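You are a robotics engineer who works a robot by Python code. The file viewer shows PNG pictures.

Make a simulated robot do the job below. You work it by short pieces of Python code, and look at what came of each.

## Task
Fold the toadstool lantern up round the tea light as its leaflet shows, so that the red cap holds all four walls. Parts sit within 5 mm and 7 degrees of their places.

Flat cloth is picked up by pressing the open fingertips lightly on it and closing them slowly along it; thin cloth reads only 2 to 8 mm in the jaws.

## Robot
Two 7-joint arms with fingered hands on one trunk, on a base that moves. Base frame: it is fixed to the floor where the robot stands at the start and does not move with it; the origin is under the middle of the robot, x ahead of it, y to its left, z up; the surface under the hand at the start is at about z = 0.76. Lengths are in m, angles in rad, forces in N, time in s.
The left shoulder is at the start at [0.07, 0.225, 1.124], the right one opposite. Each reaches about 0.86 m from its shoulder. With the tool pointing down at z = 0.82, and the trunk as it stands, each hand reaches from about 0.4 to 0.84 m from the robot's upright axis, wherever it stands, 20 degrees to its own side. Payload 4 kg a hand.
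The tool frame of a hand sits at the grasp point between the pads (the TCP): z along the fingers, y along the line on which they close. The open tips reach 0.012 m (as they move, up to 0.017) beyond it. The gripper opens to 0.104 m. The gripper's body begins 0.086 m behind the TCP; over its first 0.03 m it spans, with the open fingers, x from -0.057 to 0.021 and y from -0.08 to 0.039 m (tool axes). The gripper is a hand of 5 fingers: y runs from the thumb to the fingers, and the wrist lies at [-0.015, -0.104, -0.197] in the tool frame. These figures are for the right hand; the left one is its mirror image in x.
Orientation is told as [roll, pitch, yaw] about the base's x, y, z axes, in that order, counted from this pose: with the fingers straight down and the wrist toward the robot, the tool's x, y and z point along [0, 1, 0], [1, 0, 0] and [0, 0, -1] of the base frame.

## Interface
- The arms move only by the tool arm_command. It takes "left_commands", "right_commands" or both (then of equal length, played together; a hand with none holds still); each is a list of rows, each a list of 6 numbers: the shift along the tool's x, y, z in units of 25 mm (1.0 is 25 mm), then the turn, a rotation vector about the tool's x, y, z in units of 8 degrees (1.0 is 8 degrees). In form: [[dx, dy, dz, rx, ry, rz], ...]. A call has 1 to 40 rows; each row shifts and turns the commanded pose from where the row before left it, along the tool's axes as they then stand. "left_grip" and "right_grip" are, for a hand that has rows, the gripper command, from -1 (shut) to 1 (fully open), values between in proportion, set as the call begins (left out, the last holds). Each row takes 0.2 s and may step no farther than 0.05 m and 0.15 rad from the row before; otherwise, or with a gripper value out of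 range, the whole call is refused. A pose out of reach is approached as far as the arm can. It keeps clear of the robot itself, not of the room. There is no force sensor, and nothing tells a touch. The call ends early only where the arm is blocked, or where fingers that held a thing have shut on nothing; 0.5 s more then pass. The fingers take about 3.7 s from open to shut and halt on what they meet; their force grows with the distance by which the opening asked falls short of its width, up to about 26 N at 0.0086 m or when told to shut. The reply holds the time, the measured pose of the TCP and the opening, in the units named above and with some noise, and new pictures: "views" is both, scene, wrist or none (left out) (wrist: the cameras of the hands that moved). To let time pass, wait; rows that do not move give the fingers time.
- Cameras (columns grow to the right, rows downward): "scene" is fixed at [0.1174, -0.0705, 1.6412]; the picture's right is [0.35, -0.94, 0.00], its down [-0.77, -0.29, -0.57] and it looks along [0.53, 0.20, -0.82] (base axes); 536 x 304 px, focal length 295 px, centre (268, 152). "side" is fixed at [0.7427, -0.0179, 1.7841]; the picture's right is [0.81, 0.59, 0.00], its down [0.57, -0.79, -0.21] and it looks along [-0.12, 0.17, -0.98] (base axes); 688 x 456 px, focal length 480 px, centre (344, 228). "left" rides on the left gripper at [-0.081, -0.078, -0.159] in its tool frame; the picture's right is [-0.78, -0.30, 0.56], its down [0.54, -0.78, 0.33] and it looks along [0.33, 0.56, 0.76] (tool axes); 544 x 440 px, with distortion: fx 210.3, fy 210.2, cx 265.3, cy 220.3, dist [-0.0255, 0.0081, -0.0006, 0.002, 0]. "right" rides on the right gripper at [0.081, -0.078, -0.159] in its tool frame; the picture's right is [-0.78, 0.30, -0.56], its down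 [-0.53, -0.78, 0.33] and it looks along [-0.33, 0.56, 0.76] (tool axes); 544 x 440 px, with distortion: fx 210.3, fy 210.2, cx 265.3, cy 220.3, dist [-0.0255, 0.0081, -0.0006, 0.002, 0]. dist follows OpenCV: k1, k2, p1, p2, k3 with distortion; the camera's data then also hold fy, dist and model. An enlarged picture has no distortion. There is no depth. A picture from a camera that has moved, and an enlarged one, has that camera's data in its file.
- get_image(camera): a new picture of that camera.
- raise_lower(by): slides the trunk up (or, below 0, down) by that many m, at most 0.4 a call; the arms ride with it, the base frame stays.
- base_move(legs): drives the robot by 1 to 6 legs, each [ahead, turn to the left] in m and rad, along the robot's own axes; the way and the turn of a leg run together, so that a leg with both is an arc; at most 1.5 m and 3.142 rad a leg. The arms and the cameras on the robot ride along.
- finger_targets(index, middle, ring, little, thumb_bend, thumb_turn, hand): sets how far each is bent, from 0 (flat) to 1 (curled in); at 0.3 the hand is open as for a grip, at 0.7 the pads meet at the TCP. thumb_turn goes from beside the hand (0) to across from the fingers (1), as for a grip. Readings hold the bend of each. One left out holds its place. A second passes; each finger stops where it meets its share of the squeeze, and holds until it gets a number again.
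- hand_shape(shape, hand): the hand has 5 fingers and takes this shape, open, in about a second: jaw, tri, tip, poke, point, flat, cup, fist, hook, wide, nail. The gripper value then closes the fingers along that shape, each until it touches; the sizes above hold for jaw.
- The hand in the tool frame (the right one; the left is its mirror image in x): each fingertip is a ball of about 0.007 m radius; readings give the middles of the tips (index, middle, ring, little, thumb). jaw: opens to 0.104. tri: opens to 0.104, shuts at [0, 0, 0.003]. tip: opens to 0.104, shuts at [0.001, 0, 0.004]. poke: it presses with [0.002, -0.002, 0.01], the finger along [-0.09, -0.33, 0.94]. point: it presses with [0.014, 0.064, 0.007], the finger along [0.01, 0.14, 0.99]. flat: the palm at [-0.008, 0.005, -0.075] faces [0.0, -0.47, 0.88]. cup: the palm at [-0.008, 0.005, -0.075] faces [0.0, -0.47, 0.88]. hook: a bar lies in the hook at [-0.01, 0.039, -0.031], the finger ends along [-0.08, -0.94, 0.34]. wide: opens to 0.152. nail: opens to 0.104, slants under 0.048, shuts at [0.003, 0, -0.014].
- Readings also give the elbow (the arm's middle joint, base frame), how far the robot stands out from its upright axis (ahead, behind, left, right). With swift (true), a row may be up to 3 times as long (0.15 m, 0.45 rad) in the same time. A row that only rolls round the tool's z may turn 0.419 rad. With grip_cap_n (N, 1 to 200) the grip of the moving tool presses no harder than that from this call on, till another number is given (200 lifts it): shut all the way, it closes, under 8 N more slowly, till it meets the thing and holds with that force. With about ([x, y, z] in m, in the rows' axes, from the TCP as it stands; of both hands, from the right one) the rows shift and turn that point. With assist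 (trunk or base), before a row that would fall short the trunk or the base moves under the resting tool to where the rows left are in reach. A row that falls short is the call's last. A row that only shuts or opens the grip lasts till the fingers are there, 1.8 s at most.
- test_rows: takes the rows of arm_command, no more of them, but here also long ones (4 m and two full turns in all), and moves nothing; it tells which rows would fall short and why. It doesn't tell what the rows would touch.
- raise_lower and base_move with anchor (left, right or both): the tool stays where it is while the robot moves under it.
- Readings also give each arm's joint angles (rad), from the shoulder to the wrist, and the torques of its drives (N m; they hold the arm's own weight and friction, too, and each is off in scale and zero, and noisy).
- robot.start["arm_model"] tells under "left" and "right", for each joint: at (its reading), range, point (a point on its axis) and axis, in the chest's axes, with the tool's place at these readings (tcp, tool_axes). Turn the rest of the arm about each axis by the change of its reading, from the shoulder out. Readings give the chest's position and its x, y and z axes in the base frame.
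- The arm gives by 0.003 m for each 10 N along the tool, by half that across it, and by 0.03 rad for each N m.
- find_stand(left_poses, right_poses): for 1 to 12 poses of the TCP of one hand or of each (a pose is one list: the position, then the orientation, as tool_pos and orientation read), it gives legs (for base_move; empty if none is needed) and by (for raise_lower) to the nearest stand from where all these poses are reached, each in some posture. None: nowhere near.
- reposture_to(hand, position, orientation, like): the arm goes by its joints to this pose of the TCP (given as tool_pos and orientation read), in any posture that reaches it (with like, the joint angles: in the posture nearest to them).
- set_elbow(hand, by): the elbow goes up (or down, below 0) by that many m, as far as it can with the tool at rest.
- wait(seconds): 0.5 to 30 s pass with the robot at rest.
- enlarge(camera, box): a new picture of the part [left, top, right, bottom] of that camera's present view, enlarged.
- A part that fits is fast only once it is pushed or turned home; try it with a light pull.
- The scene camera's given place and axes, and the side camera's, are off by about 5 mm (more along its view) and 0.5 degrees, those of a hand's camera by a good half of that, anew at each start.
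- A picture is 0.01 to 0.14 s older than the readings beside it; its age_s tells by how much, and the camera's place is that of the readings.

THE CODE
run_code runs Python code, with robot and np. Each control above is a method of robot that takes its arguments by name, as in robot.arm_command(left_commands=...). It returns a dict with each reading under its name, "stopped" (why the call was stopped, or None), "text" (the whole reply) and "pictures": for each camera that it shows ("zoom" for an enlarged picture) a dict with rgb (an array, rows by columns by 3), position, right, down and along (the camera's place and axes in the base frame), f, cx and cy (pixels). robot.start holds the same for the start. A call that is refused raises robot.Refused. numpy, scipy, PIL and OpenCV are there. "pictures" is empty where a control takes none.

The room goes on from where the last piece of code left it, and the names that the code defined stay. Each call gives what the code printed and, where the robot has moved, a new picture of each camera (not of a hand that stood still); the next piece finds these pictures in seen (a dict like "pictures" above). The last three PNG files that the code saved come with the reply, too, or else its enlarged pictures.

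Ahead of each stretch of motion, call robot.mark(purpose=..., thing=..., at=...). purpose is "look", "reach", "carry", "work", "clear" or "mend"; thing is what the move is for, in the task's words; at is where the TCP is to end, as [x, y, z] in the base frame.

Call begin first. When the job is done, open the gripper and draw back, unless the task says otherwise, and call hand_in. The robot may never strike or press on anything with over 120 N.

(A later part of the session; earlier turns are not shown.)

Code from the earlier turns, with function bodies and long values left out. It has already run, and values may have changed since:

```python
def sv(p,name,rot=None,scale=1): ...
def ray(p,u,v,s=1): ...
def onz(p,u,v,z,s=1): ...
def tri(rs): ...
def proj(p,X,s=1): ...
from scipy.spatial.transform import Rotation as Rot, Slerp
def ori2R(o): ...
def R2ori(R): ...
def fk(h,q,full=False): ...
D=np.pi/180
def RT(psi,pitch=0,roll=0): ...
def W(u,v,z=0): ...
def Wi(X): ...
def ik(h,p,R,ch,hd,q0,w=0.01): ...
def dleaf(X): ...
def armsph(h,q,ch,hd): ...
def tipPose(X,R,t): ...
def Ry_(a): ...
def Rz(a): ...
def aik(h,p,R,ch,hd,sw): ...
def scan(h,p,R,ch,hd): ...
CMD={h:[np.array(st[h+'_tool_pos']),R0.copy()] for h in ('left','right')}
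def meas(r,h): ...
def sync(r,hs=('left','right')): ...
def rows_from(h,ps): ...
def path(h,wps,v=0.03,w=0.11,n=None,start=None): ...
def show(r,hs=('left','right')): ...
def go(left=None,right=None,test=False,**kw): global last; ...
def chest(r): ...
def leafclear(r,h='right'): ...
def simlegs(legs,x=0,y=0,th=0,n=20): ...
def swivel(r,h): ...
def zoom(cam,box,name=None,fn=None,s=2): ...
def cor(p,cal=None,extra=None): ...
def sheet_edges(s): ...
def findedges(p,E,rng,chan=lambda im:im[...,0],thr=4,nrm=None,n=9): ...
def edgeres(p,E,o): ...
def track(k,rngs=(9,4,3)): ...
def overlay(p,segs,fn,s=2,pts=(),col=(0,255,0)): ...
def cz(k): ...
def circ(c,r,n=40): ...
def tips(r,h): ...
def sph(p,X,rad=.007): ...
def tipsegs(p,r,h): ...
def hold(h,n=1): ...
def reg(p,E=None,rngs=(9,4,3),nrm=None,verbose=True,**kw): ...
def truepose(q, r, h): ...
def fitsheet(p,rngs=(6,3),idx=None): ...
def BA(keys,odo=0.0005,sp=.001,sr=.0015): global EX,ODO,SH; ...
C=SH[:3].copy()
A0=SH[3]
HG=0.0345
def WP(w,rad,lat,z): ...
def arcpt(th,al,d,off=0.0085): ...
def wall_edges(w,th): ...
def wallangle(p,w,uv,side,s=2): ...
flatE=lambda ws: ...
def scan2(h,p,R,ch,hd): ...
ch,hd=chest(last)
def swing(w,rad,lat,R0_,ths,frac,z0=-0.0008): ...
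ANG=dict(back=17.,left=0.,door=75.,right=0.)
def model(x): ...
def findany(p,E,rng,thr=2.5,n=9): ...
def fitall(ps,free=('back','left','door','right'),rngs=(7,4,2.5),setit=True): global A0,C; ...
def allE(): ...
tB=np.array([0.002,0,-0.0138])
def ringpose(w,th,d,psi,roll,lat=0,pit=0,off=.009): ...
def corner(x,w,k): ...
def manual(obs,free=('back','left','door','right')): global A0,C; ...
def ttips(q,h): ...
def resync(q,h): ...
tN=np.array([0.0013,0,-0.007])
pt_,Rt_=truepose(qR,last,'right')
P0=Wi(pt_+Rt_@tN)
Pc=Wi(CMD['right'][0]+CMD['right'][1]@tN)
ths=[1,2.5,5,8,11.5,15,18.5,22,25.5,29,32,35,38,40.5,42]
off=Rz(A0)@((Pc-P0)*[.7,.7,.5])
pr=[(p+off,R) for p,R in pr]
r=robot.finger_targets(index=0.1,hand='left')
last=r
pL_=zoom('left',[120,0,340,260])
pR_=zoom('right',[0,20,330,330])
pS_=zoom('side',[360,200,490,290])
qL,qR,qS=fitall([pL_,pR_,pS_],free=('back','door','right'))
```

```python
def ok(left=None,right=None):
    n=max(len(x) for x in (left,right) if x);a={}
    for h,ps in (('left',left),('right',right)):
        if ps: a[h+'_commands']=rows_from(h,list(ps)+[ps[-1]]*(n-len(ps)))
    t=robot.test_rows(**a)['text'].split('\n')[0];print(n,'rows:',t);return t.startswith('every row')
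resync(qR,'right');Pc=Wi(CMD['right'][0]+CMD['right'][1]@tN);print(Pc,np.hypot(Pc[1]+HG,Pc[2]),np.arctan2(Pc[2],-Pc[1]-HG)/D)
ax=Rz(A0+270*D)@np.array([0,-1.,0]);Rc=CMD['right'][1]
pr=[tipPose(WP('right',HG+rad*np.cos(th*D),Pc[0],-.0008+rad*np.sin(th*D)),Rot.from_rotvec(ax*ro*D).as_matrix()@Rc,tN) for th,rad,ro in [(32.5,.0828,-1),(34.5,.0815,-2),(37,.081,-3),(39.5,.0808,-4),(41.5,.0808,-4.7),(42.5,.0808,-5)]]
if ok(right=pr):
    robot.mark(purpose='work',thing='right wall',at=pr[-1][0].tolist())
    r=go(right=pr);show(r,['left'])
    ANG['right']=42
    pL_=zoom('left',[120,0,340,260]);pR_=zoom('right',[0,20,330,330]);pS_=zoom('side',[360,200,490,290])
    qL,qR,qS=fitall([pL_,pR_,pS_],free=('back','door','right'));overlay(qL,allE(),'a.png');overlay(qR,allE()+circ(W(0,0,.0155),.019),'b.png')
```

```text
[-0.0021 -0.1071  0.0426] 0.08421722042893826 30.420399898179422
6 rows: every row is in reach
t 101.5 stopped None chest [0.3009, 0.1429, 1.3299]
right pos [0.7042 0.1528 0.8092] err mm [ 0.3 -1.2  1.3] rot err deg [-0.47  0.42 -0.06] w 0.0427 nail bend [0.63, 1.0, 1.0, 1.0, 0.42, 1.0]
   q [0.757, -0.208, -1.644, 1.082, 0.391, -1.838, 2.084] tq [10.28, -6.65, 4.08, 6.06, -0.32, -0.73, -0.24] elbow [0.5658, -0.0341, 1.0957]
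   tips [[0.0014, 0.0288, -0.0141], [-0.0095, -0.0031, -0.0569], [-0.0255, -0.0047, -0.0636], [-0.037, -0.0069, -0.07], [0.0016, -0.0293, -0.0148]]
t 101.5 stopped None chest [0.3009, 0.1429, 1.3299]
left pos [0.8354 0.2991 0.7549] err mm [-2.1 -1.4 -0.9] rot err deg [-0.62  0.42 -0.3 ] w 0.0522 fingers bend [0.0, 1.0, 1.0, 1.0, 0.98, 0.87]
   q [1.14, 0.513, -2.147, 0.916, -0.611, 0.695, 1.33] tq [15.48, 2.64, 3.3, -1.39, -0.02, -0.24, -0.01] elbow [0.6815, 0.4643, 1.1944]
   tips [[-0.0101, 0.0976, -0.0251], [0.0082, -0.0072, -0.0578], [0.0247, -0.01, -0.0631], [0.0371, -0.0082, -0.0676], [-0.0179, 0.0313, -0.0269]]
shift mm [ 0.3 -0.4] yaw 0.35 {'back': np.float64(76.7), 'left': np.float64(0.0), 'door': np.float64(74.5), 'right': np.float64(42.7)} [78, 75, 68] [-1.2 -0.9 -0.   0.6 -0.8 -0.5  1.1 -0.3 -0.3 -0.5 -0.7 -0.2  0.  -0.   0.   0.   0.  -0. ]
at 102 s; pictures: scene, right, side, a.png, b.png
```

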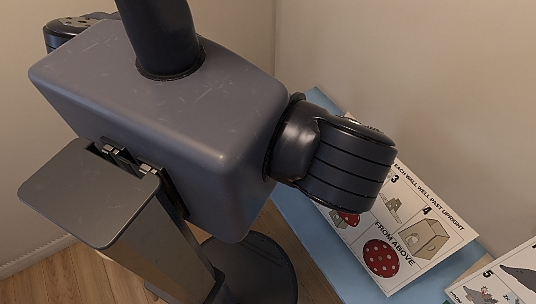

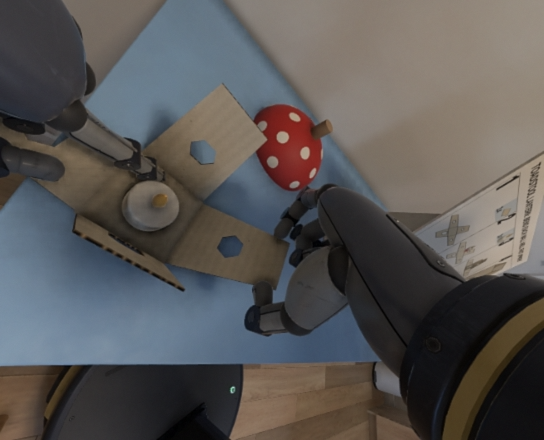

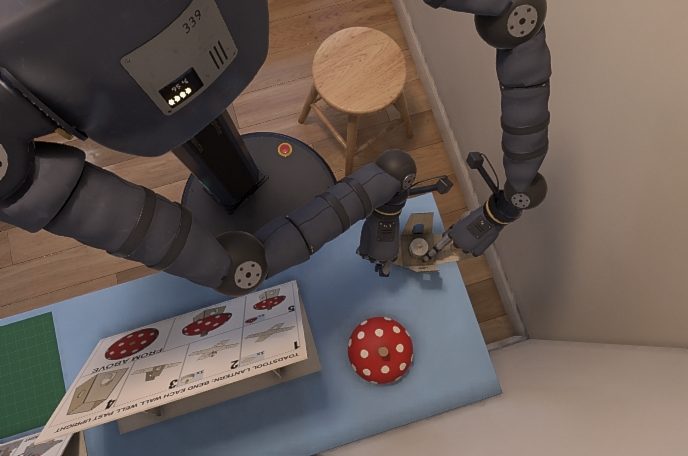

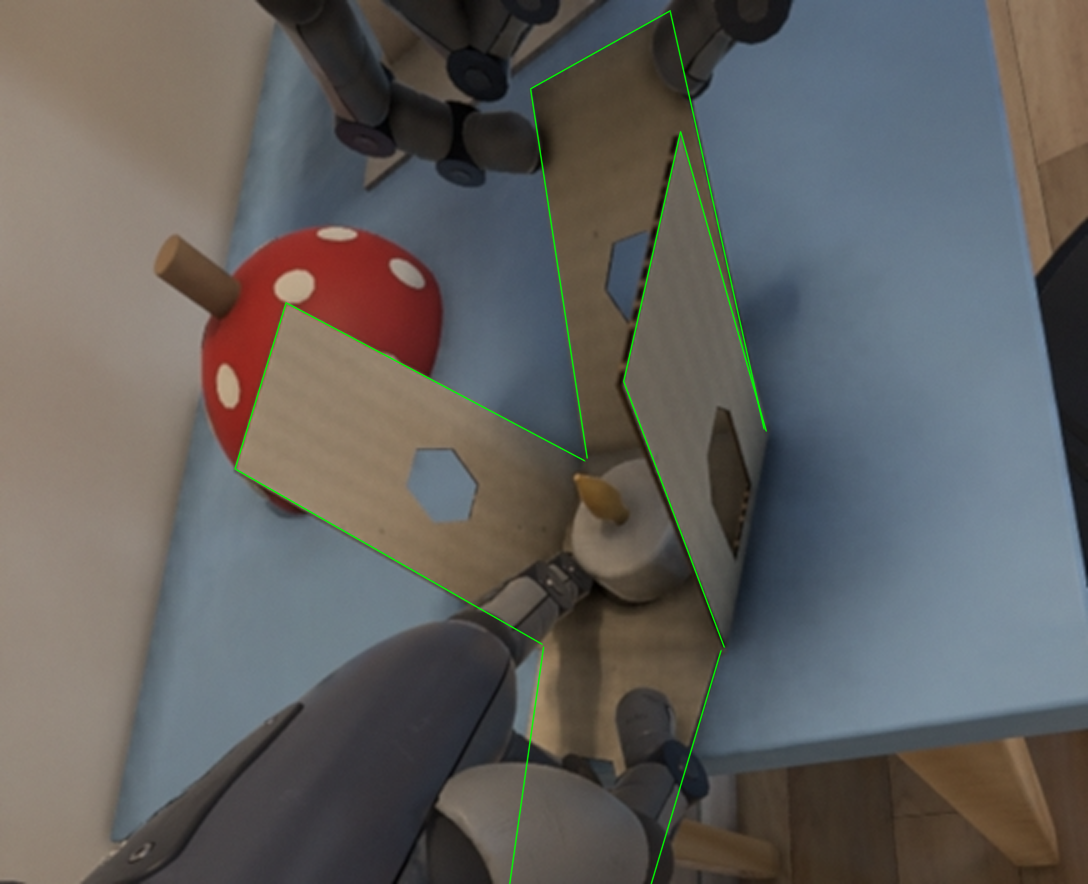

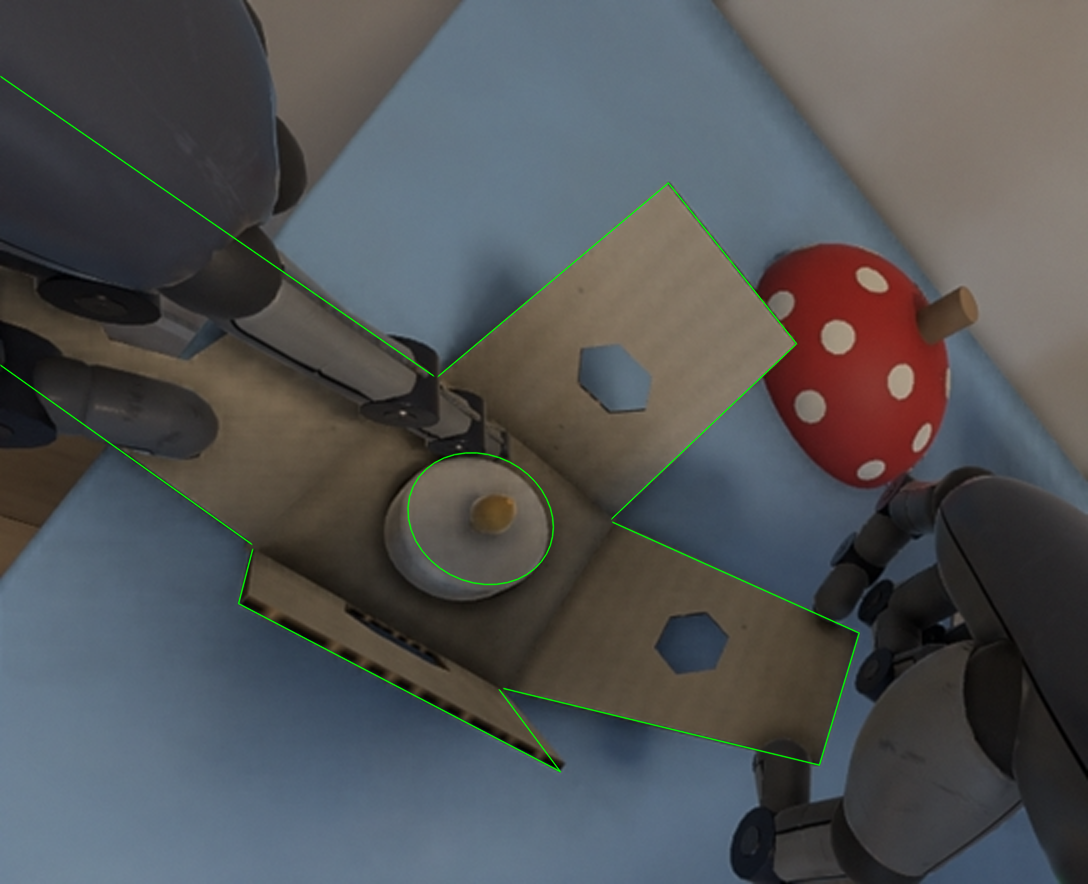

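```python
resync(qR,'right');psr=A0/D
pr=hold('right',2)+path('right',[tipPose(W(0,-.118,.034),RT(psr,0,-5),tB),tipPose(W(0,-.123,.0105),RT(psr,-.5,0),tB)],v=.012,w=.06)
if ok(right=pr):
    robot.mark(purpose='reach',thing='right wall',at=pr[-1][0].tolist())
    r=go(right=pr,right_grip=2*.054/.104-1)
    ANG['right']=14
    pL_=zoom('left',[120,0,340,260]);pR_=zoom('right',[0,20,330,330])
    qL,qR=fitall([pL_,pR_],free=('back','door','right'),rngs=(10,6,4,2.5));overlay(qL,allE(),'a.png');overlay(qR,allE()+circ(W(0,0,.0155),.019),'b.png')
    print(ttips(qR,'right')[[0,4]])
```

```text
10 rows: every row is in reach
t 104.6 stopped None chest [0.299, 0.143, 1.3311]
right pos [0.6839 0.1344 0.7586] err mm [0.2 0.7 1.2] rot err deg [ 0.15 -0.25 -0.05] w 0.0535 nail bend [0.55, 0.93, 0.95, 0.96, 0.38, 1.0]
   q [0.585, -0.054, -1.63, 1.223, 0.105, -1.688, 2.243] tq [6.18, -4.98, 2.38, 6.13, 0.14, 0.07, -0.29] elbow [0.523, -0.0768, 1.0577]
   tips [[0.0001, 0.034, -0.0101], [-0.0095, -0.0039, -0.0481], [-0.0248, -0.0067, -0.0547], [-0.0376, -0.0075, -0.0617], [0.0002, -0.0344, -0.0106]]
shift mm [0.1 0.3] yaw -0.29 {'back': np.float64(76.8), 'left': np.float64(0.0), 'door': np.float64(75.1), 'right': np.float64(16.1)} [71, 66] [-1.2 -0.7 -0.7  0.4  0.5 -0.5  0.   0.  -1.3  1.8 -0.   0.8]
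[[ 0.0336 -0.1239  0.0088]
 [-0.0348 -0.1242  0.0097]]
at 105 s; pictures: scene, right, side, a.png, b.png
```

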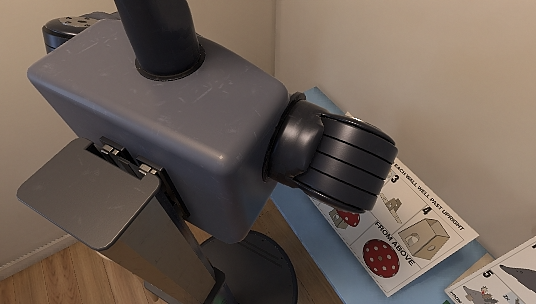

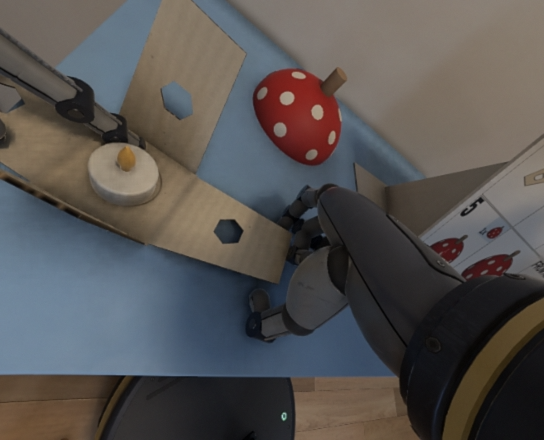

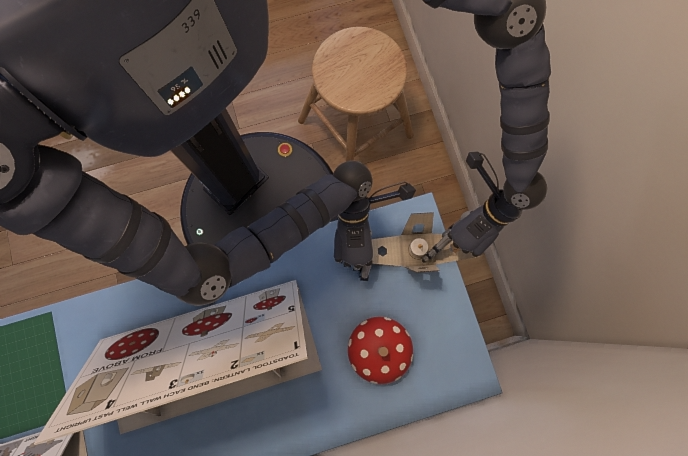

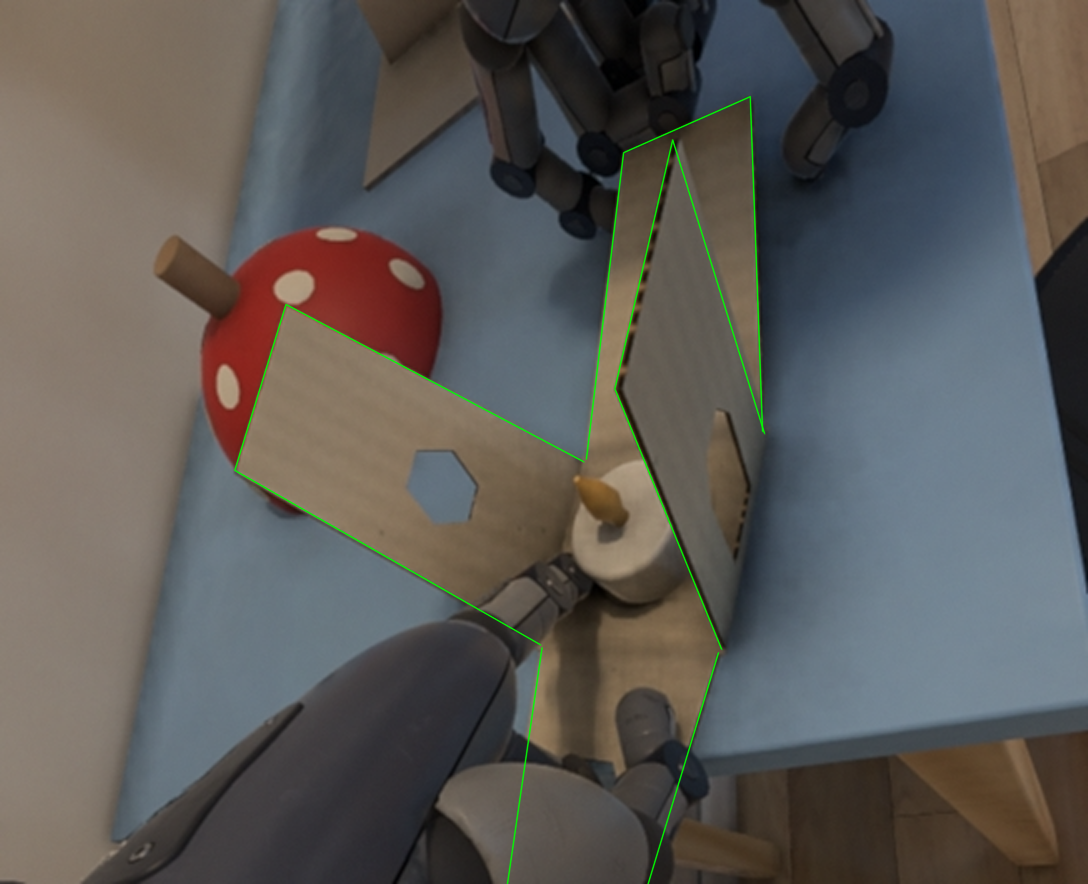

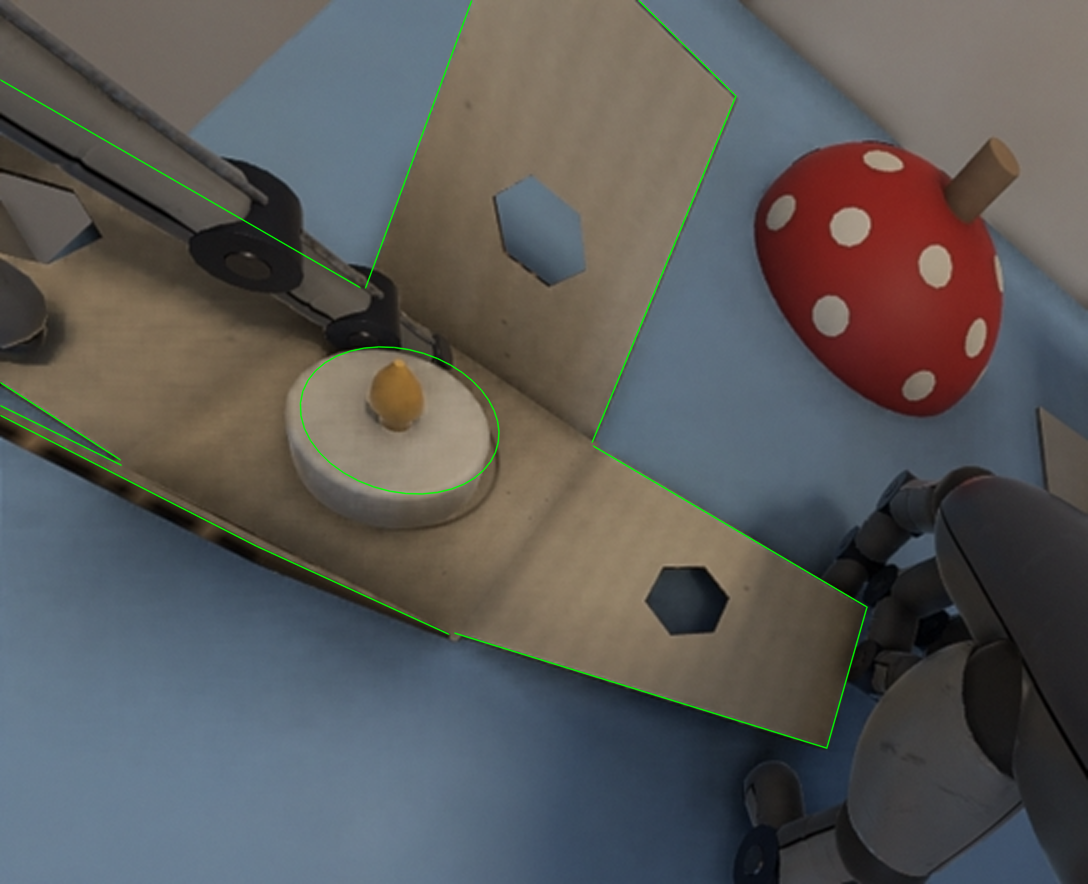

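```python
resync(qR,'right');psr=A0/D;print('tea',Wi(onz(qR,389,424,C[2]+.0155,2)))
def rp(th,d): return ringpose('right',th,d,psr,np.interp(th,[55,80,135],[0,6,28]),lat=np.interp(th,[60,100],[0,-.003]))
p0,R_=CMD['right']
pr1=[(p0,R_),(p0-[0,0,.001],R_),(p0-[0,0,.002],R_),(p0-[0,0,.002],R_)]
pr1+=path('right',[rp(th,np.interp(th,[12,25,50,80],[.006,.008,.008,.012])) for th in [18,28,40,52,64,76,86]],v=.012,w=.08,start=pr1[-1])
pr2=path('right',[rp(th,.014) for th in [98,110,120,129,136]],v=.011,w=.06,start=pr1[-1])
print([scan2('right',*pp,ch,hd).split()[11] for pp in pr1+pr2])
if ok(right=pr1+pr2):
    robot.mark(purpose='work',thing='right wall',at=pr2[-1][0].tolist())
    r=go(right=pr1,right_grip=2*.025/.104-1);show(r,['left'])
    ANG['right']=86
    pL_=zoom('left',[120,0,340,260]);pR_=zoom('right',[60,100,340,420])
    qL,qR=fitall([pL_,pR_],free=('back','door','right'),rngs=(10,6,4,2.5));overlay(qL,allE(),'a.png');overlay(qR,allE()+circ(W(0,0,.0155),.019),'b.png')
    print(ttips(qR,'right')[[0,4]])
```

```text
tea [-0.0037  0.0018  0.0155]
['102', '102', '103', '103', '102', '102', '101', '102', '102', '104', '106', '108', '110', '112', '113', '114', '115', '115', '116', '117', '118', '119', '120', '122', '125', '127', '128']
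27 rows: every row is in reach
t 109.3 stopped None chest [0.3001, 0.1435, 1.329]
right pos [0.7431 0.1832 0.8247] err mm [ 1.7 -0.1 -4.7] rot err deg [ 0.15  0.09 -0.1 ] w 0.0253 nail bend [0.71, 0.93, 0.95, 0.96, 0.5, 1.0]
   q [0.684, -0.138, -1.557, 1.239, 0.096, -1.709, 2.241] tq [9.21, -6.56, 3.98, 7.22, -0.53, -0.38, -0.24] elbow [0.55, -0.0495, 1.0791]
   tips [[0.0025, 0.0197, -0.0141], [-0.0091, -0.0037, -0.0465], [-0.0247, -0.0069, -0.0557], [-0.0367, -0.0081, -0.0619], [0.0021, -0.0211, -0.0155]]
t 109.3 stopped None chest [0.3001, 0.1435, 1.329]
left pos [0.8355 0.2992 0.7549] err mm [-2.  -1.3 -0.9] rot err deg [-0.73  0.45 -0.25] w 0.052 fingers bend [0.0, 1.0, 1.0, 1.0, 0.98, 0.87]
   q [1.14, 0.515, -2.147, 0.918, -0.611, 0.695, 1.33] tq [15.35, 2.21, 3.34, -1.62, -0.05, -0.26, -0.05] elbow [0.6841, 0.4635, 1.1973]
   tips [[-0.0091, 0.0968, -0.0247], [0.0082, -0.0072, -0.0578], [0.0247, -0.01, -0.0631], [0.0371, -0.0082, -0.0676], [-0.0179, 0.0313, -0.0269]]
shift mm [-0.9  1. ] yaw 0.27 {'back': np.float64(78.3), 'left': np.float64(0.0), 'door': np.float64(74.3), 'right': np.float64(86.7)} [69, 80] [-0.6 -0.4  0.2  0.5 -1.3  0.4 -0.8  0.6  0.2 -0.1 -0.8 -0.2]
[[ 0.019  -0.0483  0.0774]
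 [-0.0218 -0.0486  0.0789]]
at 109 s; pictures: scene, right, side, a.png, b.png
```

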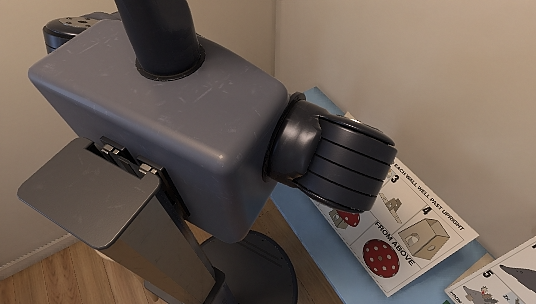

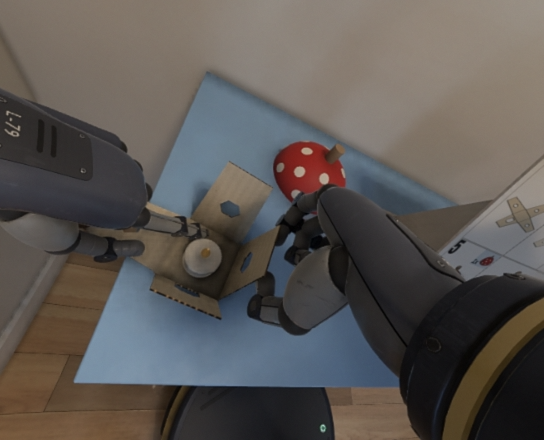

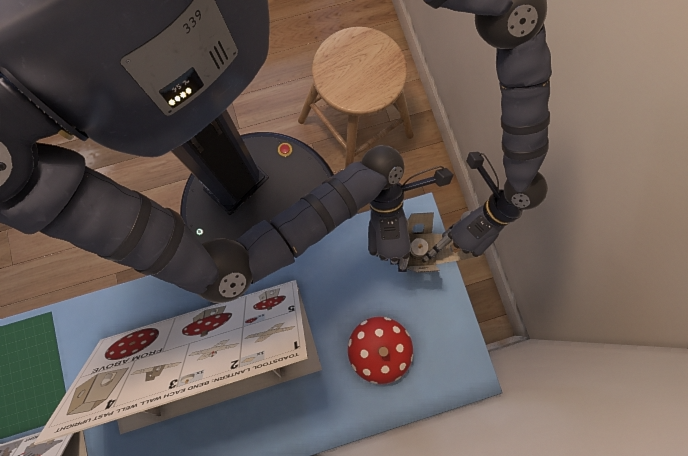

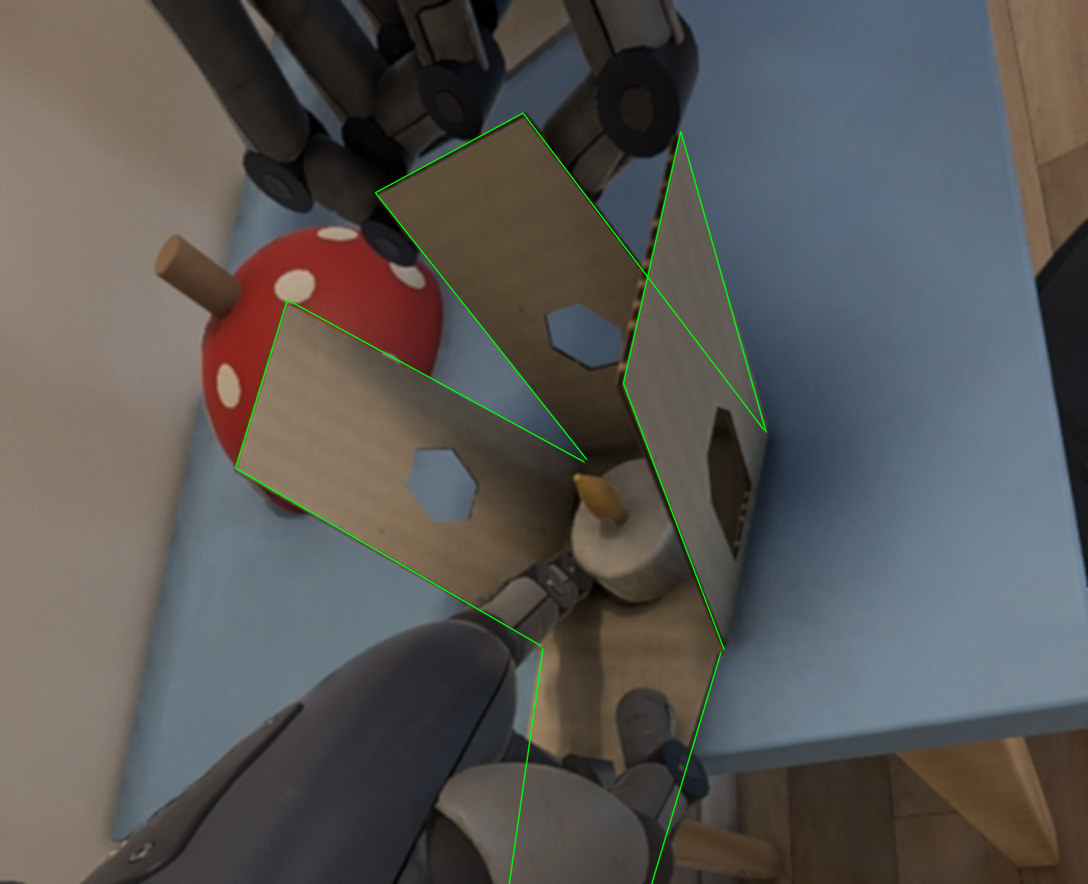

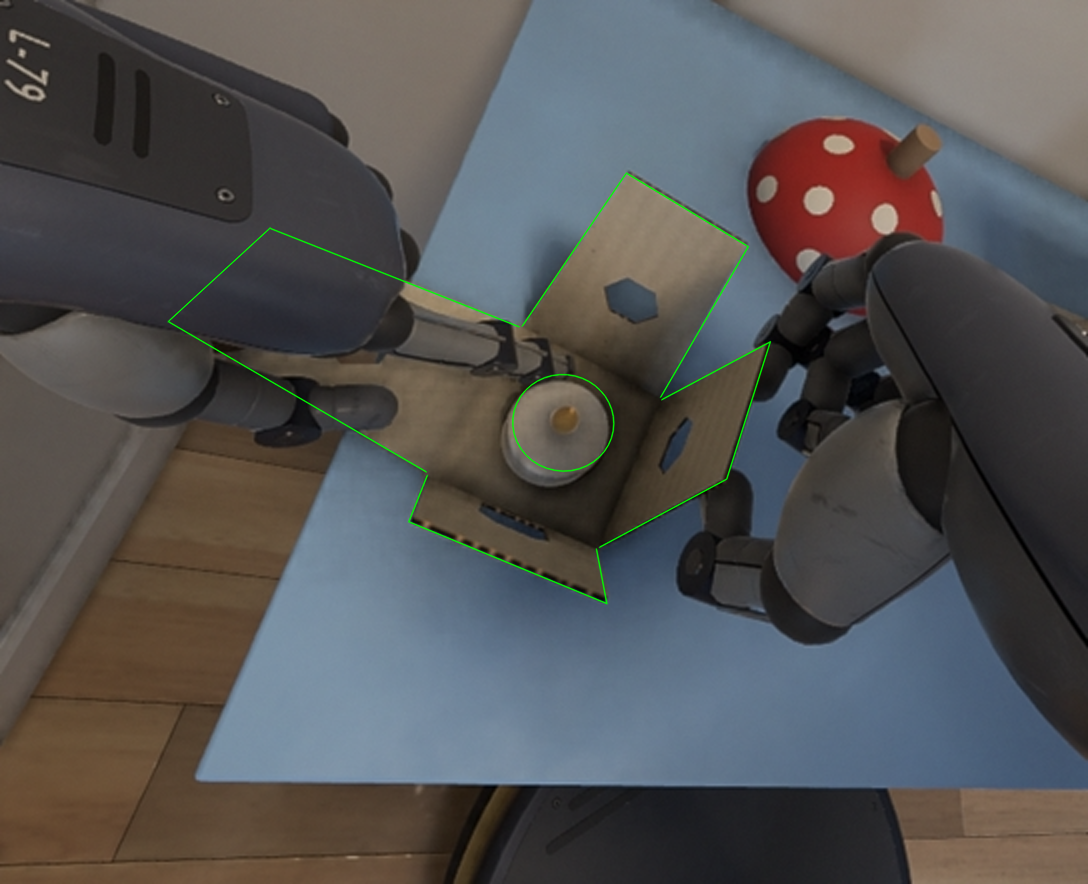

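```python
resync(qR,'right');psr=A0/D
pr2=path('right',[rp(th,.014) for th in [98,110,120,129,136]],v=.011,w=.06)
if ok(right=pr2):
    robot.mark(purpose='work',thing='right wall',at=pr2[-1][0].tolist())
    r=go(right=pr2,right_grip=2*.0135/.104-1);show(r,['left'])
    ANG['right']=135
    pL_=zoom('left',[120,0,340,260]);pR_=zoom('right',[140,170,380,420])
    qL,qR=fitall([pL_,pR_],free=('back','door','right'),rngs=(10,6,4,2.5));overlay(qL,allE(),'a.png');overlay(qR,allE()+circ(W(0,0,.0155),.019),'b.png')
    print(ttips(qR,'right')[[0,4]])
```

```text
10 rows: every row is in reach
t 111.7 stopped None chest [0.3, 0.1435, 1.329]
right pos [0.7958 0.2307 0.8104] err mm [-0.9  0.  -0.3] rot err deg [-0.25  0.22  0.2 ] w 0.0141 nail bend [0.73, 0.93, 0.95, 0.96, 0.5, 1.0]
   q [0.649, -0.202, -1.587, 1.044, -0.122, -1.388, 2.478] tq [9.28, -7.42, 3.3, 6.94, -0.65, -0.45, -0.29] elbow [0.5407, -0.0302, 1.0739]
   tips [[0.0027, 0.0149, -0.0138], [-0.0091, -0.0037, -0.0465], [-0.0244, -0.0068, -0.0555], [-0.0371, -0.0076, -0.0623], [0.0019, -0.0146, -0.0143]]
t 111.7 stopped None chest [0.3, 0.1435, 1.329]
left pos [0.8355 0.2992 0.7549] err mm [-2.  -1.3 -0.9] rot err deg [-0.61  0.48 -0.24] w 0.052 fingers bend [0.0, 1.0, 1.0, 1.0, 0.98, 0.87]
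   q [1.14, 0.515, -2.147, 0.918, -0.611, 0.695, 1.33] tq [15.35, 2.37, 3.37, -1.64, -0.05, -0.19, -0.02] elbow [0.6841, 0.4635, 1.1973]
   tips [[-0.0091, 0.0968, -0.0247], [0.0082, -0.0072, -0.0578], [0.0247, -0.01, -0.0631], [0.0371, -0.0082, -0.0676], [-0.0179, 0.0313, -0.0269]]
shift mm [-0.4 -0. ] yaw -0.26 {'back': np.float64(76.0), 'left': np.float64(0.0), 'door': np.float64(74.7), 'right': np.float64(134.6)} [57, 49] [-0.8 -0.7  0.1  0.1 -2.4  1.9 -0.8  0.6 -0.1 -2.1 -1.3 -1.1]
[[ 0.0104  0.0186  0.0626]
 [-0.0191  0.0174  0.0628]]
at 112 s; pictures: scene, right, side, a.png, b.png
```

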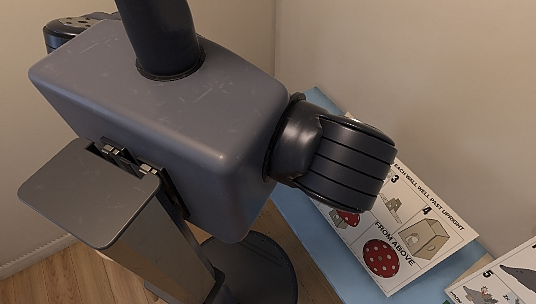

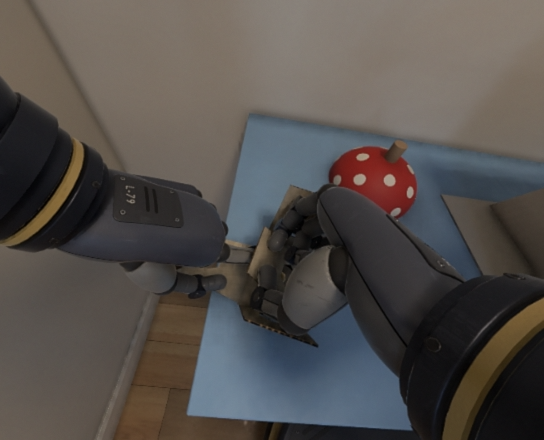

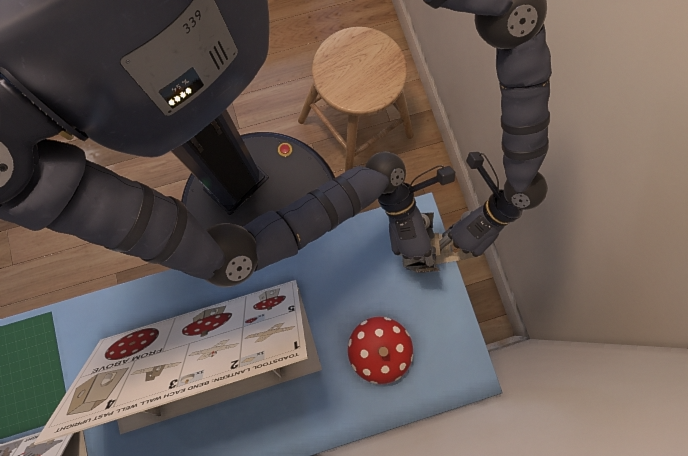

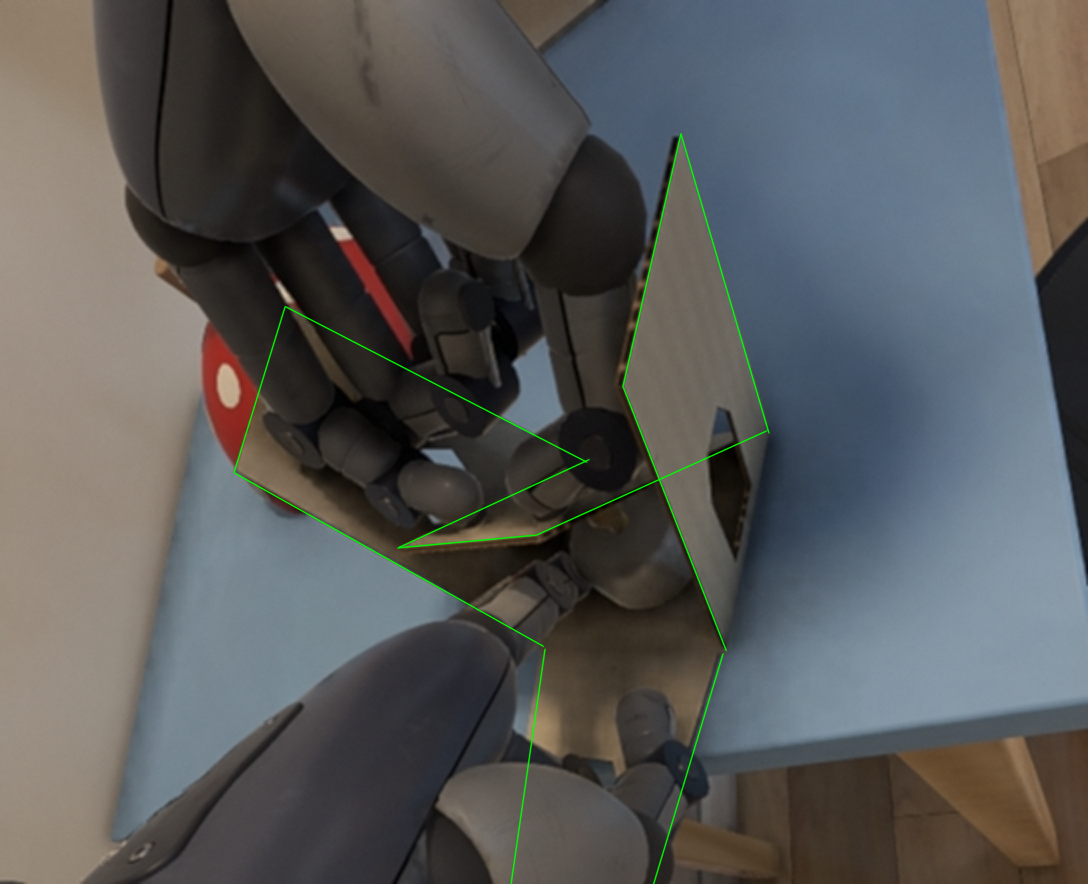

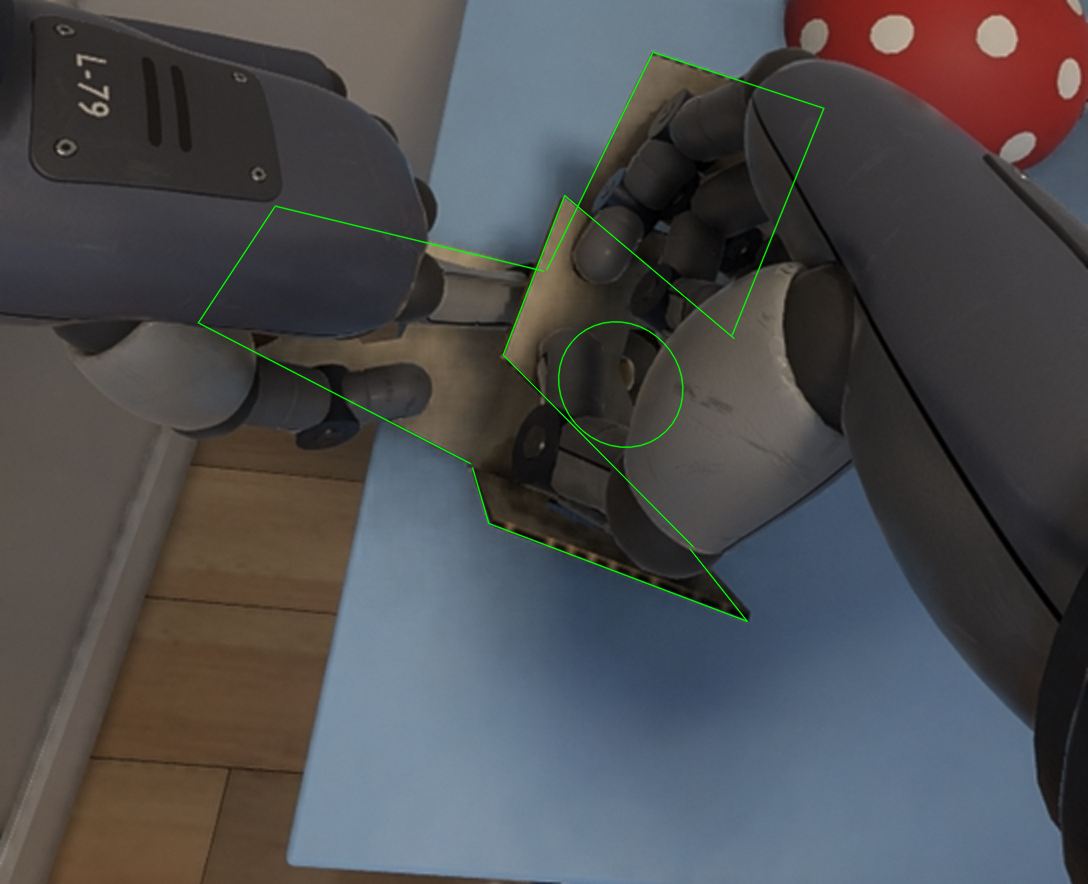

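```python
robot.wait(seconds=10)
resync(qR,'right');psr=A0/D
pr=path('right',[ringpose('right',th,d,psr,ro,lat=-.003) for th,d,ro in [(122,.013,24),(105,.010,17),(88,.006,10),(74,.001,7)]]+[tipPose(W(.002,-.074,.116),RT(psr+6,0,6),tB)],v=.016,w=.08)
if ok(right=pr):
    robot.mark(purpose='clear',thing='right wall',at=pr[-1][0].tolist())
    r=go(right=pr)
    ANG['right']=79
    pL_=zoom('left',[120,0,340,260]);pR_=zoom('right',[100,170,340,400])
    qL,qR=fitall([pL_,pR_],free=('back','door','right'),rngs=(10,6,4,2.5));overlay(qL,allE(),'a.png');overlay(qR,allE()+circ(W(0,0,.0155),.019),'b.png')
```

```text
11 rows: every row is in reach
t 124.3 stopped None chest [0.3, 0.1433, 1.3295]
right pos [0.7249 0.1623 0.8636] err mm [ 0.7 -3.6  0.8] rot err deg [ 0.21 -0.13 -0.04] w 0.0141 nail bend [0.73, 0.93, 0.95, 0.96, 0.5, 1.0]
   q [0.723, -0.028, -1.566, 1.494, 0.127, -1.826, 2.152] tq [9.34, -5.41, 4.37, 7.14, -0.46, -0.57, -0.28] elbow [0.5582, -0.089, 1.0827]
   tips [[0.0038, 0.015, -0.0145], [-0.0091, -0.0037, -0.0465], [-0.0244, -0.0068, -0.0555], [-0.0371, -0.0076, -0.0623], [0.0019, -0.0146, -0.0143]]
shift mm [-0.3  0.2] yaw -0.04 {'back': np.float64(77.4), 'left': np.float64(0.0), 'door': np.float64(74.4), 'right': np.float64(79.9)} [75, 84] [-0.1 -0.3 -0.6  0.6  0.  -1.4 -0.6  0.2  1.1 -0.6  0.3  0.8]
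at 124 s; pictures: scene, right, side, a.png, b.png
```

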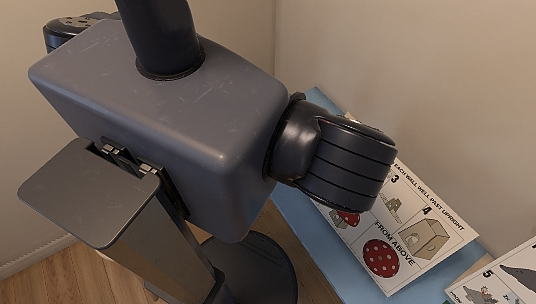

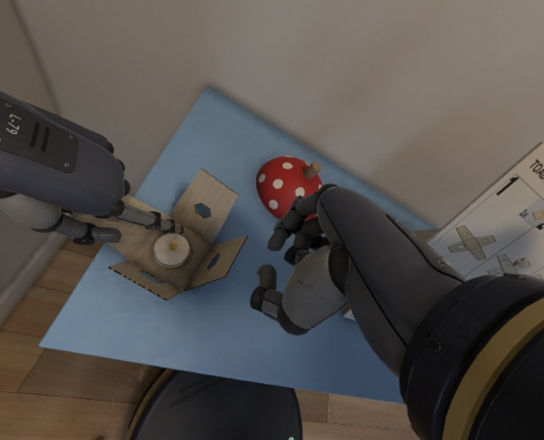

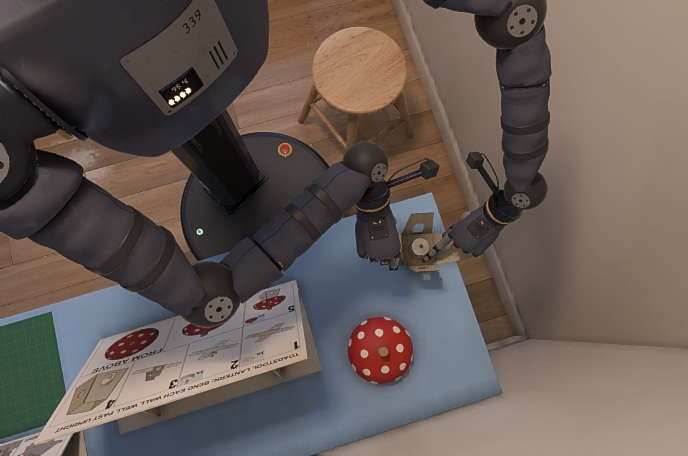

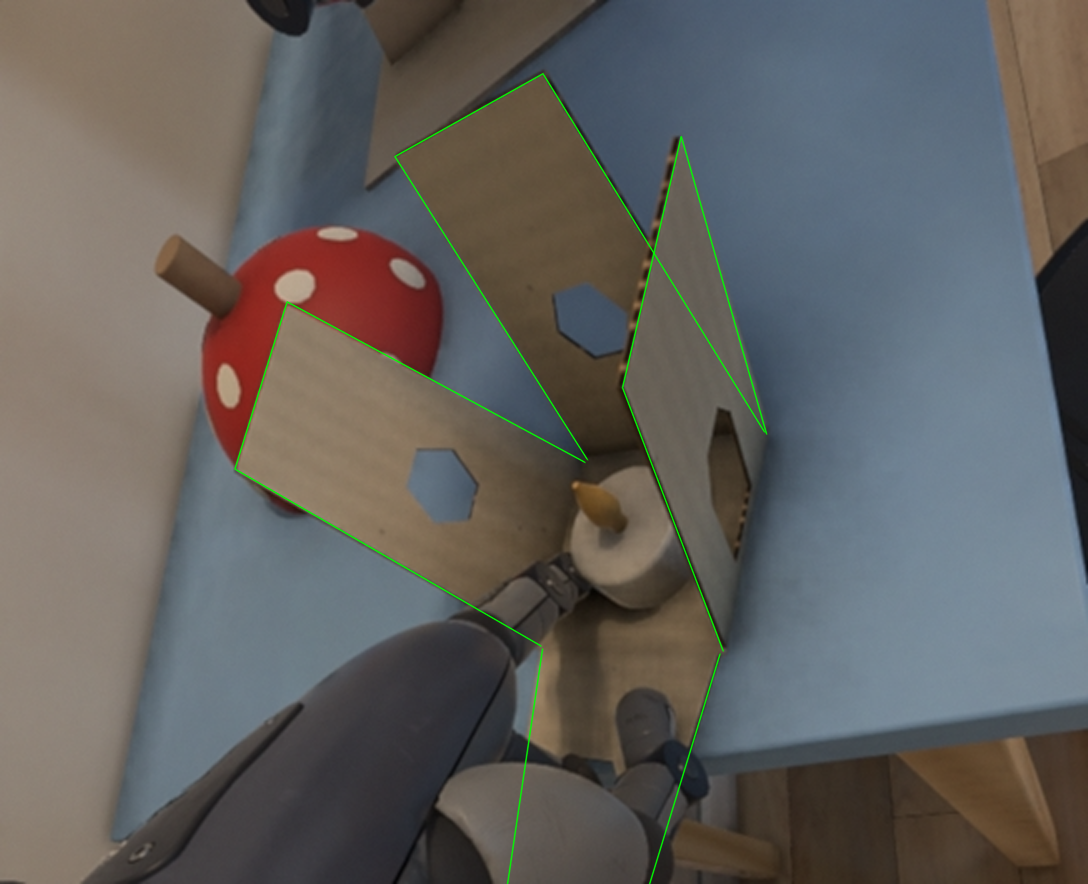

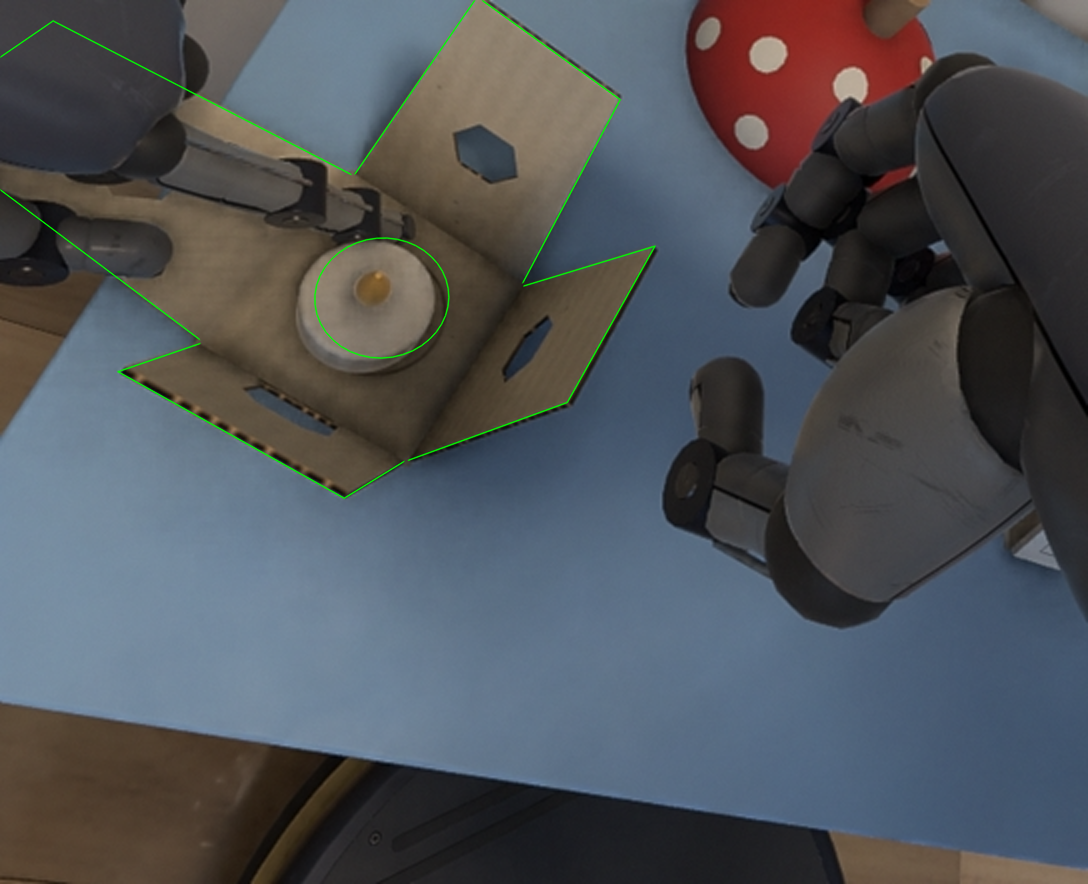

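```python
resync(qR,'right');psb=A0/D+90;print('tea',Wi(onz(qR,369,300,C[2]+.0155,2)))
ub=HG+.0005+.085*np.cos(77.4*D);zb=.085*np.sin(77.4*D)
pr=path('right',[tipPose(W(.03,-.05,.127),RT(psb-45,0,6),tB),tipPose(W(ub+.006,-.004,.121),RT(psb-4,0,6),tB),tipPose(W(ub+.004,0,.106),RT(psb,0,6),tB),tipPose(W(ub,0,zb),RT(psb,0,6),tB)],v=.014,w=.11)
print([scan2('right',*pp,ch,hd).split()[11] for pp in pr])
if ok(right=pr):
    robot.mark(purpose='reach',thing='back wall',at=pr[-1][0].tolist())
    r=go(right=pr,right_grip=2*.058/.104-1)
    pL_=zoom('left',[60,0,320,260]);pR_=zoom('right',[120,170,340,390])
    qL,qR=fitall([pL_,pR_],free=('back','door','right'));overlay(qL,allE(),'a.png');overlay(qR,allE()+circ(W(0,0,.0155),.019),'b.png')
    print(ttips(qR,'right')[[0,4]],ub,zb)
```

```text
tea [-0.0034  0.0029  0.0155]
['101', '100', '98', '95', '93', '91', '90', '90', '90', '90', '89', '86', '81', '75', '70', '65', '58', '55', '52', '50', '50']
21 rows: every row is in reach
t 128.8 stopped None chest [0.3001, 0.1433, 1.3292]
right pos [0.8134 0.1728 0.8313] err mm [-1.4  0.2  1.6] rot err deg [-0.45  0.22 -0.  ] w 0.0581 nail bend [0.52, 0.93, 0.95, 0.96, 0.38, 1.0]
   q [1.098, 0.141, -1.876, 1.25, 0.801, -0.513, 0.778] tq [13.61, -2.56, 6.37, 4.58, -0.08, 0.35, -0.26] elbow [0.6239, -0.1553, 1.1736]
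   tips [[-0.0006, 0.0359, -0.0062], [-0.0091, -0.0037, -0.0465], [-0.0244, -0.0068, -0.0555], [-0.0371, -0.0076, -0.0623], [0.0001, -0.0372, -0.0078]]
shift mm [ 0.9 -1.1] yaw 0.08 {'back': np.float64(77.2), 'left': np.float64(0.0), 'door': np.float64(75.0), 'right': np.float64(79.2)} [69, 83] [-0.6 -0.9 -0.7  0.7  0.7  0.  -0.3 -0.4  0.9  0.4  0.4 -0.3]
[[ 0.0532  0.0368  0.0758]
 [ 0.0526 -0.0363  0.078 ]] 0.05354217551870612 0.08295292476479353
at 129 s; pictures: scene, right, side, a.png, b.png
```

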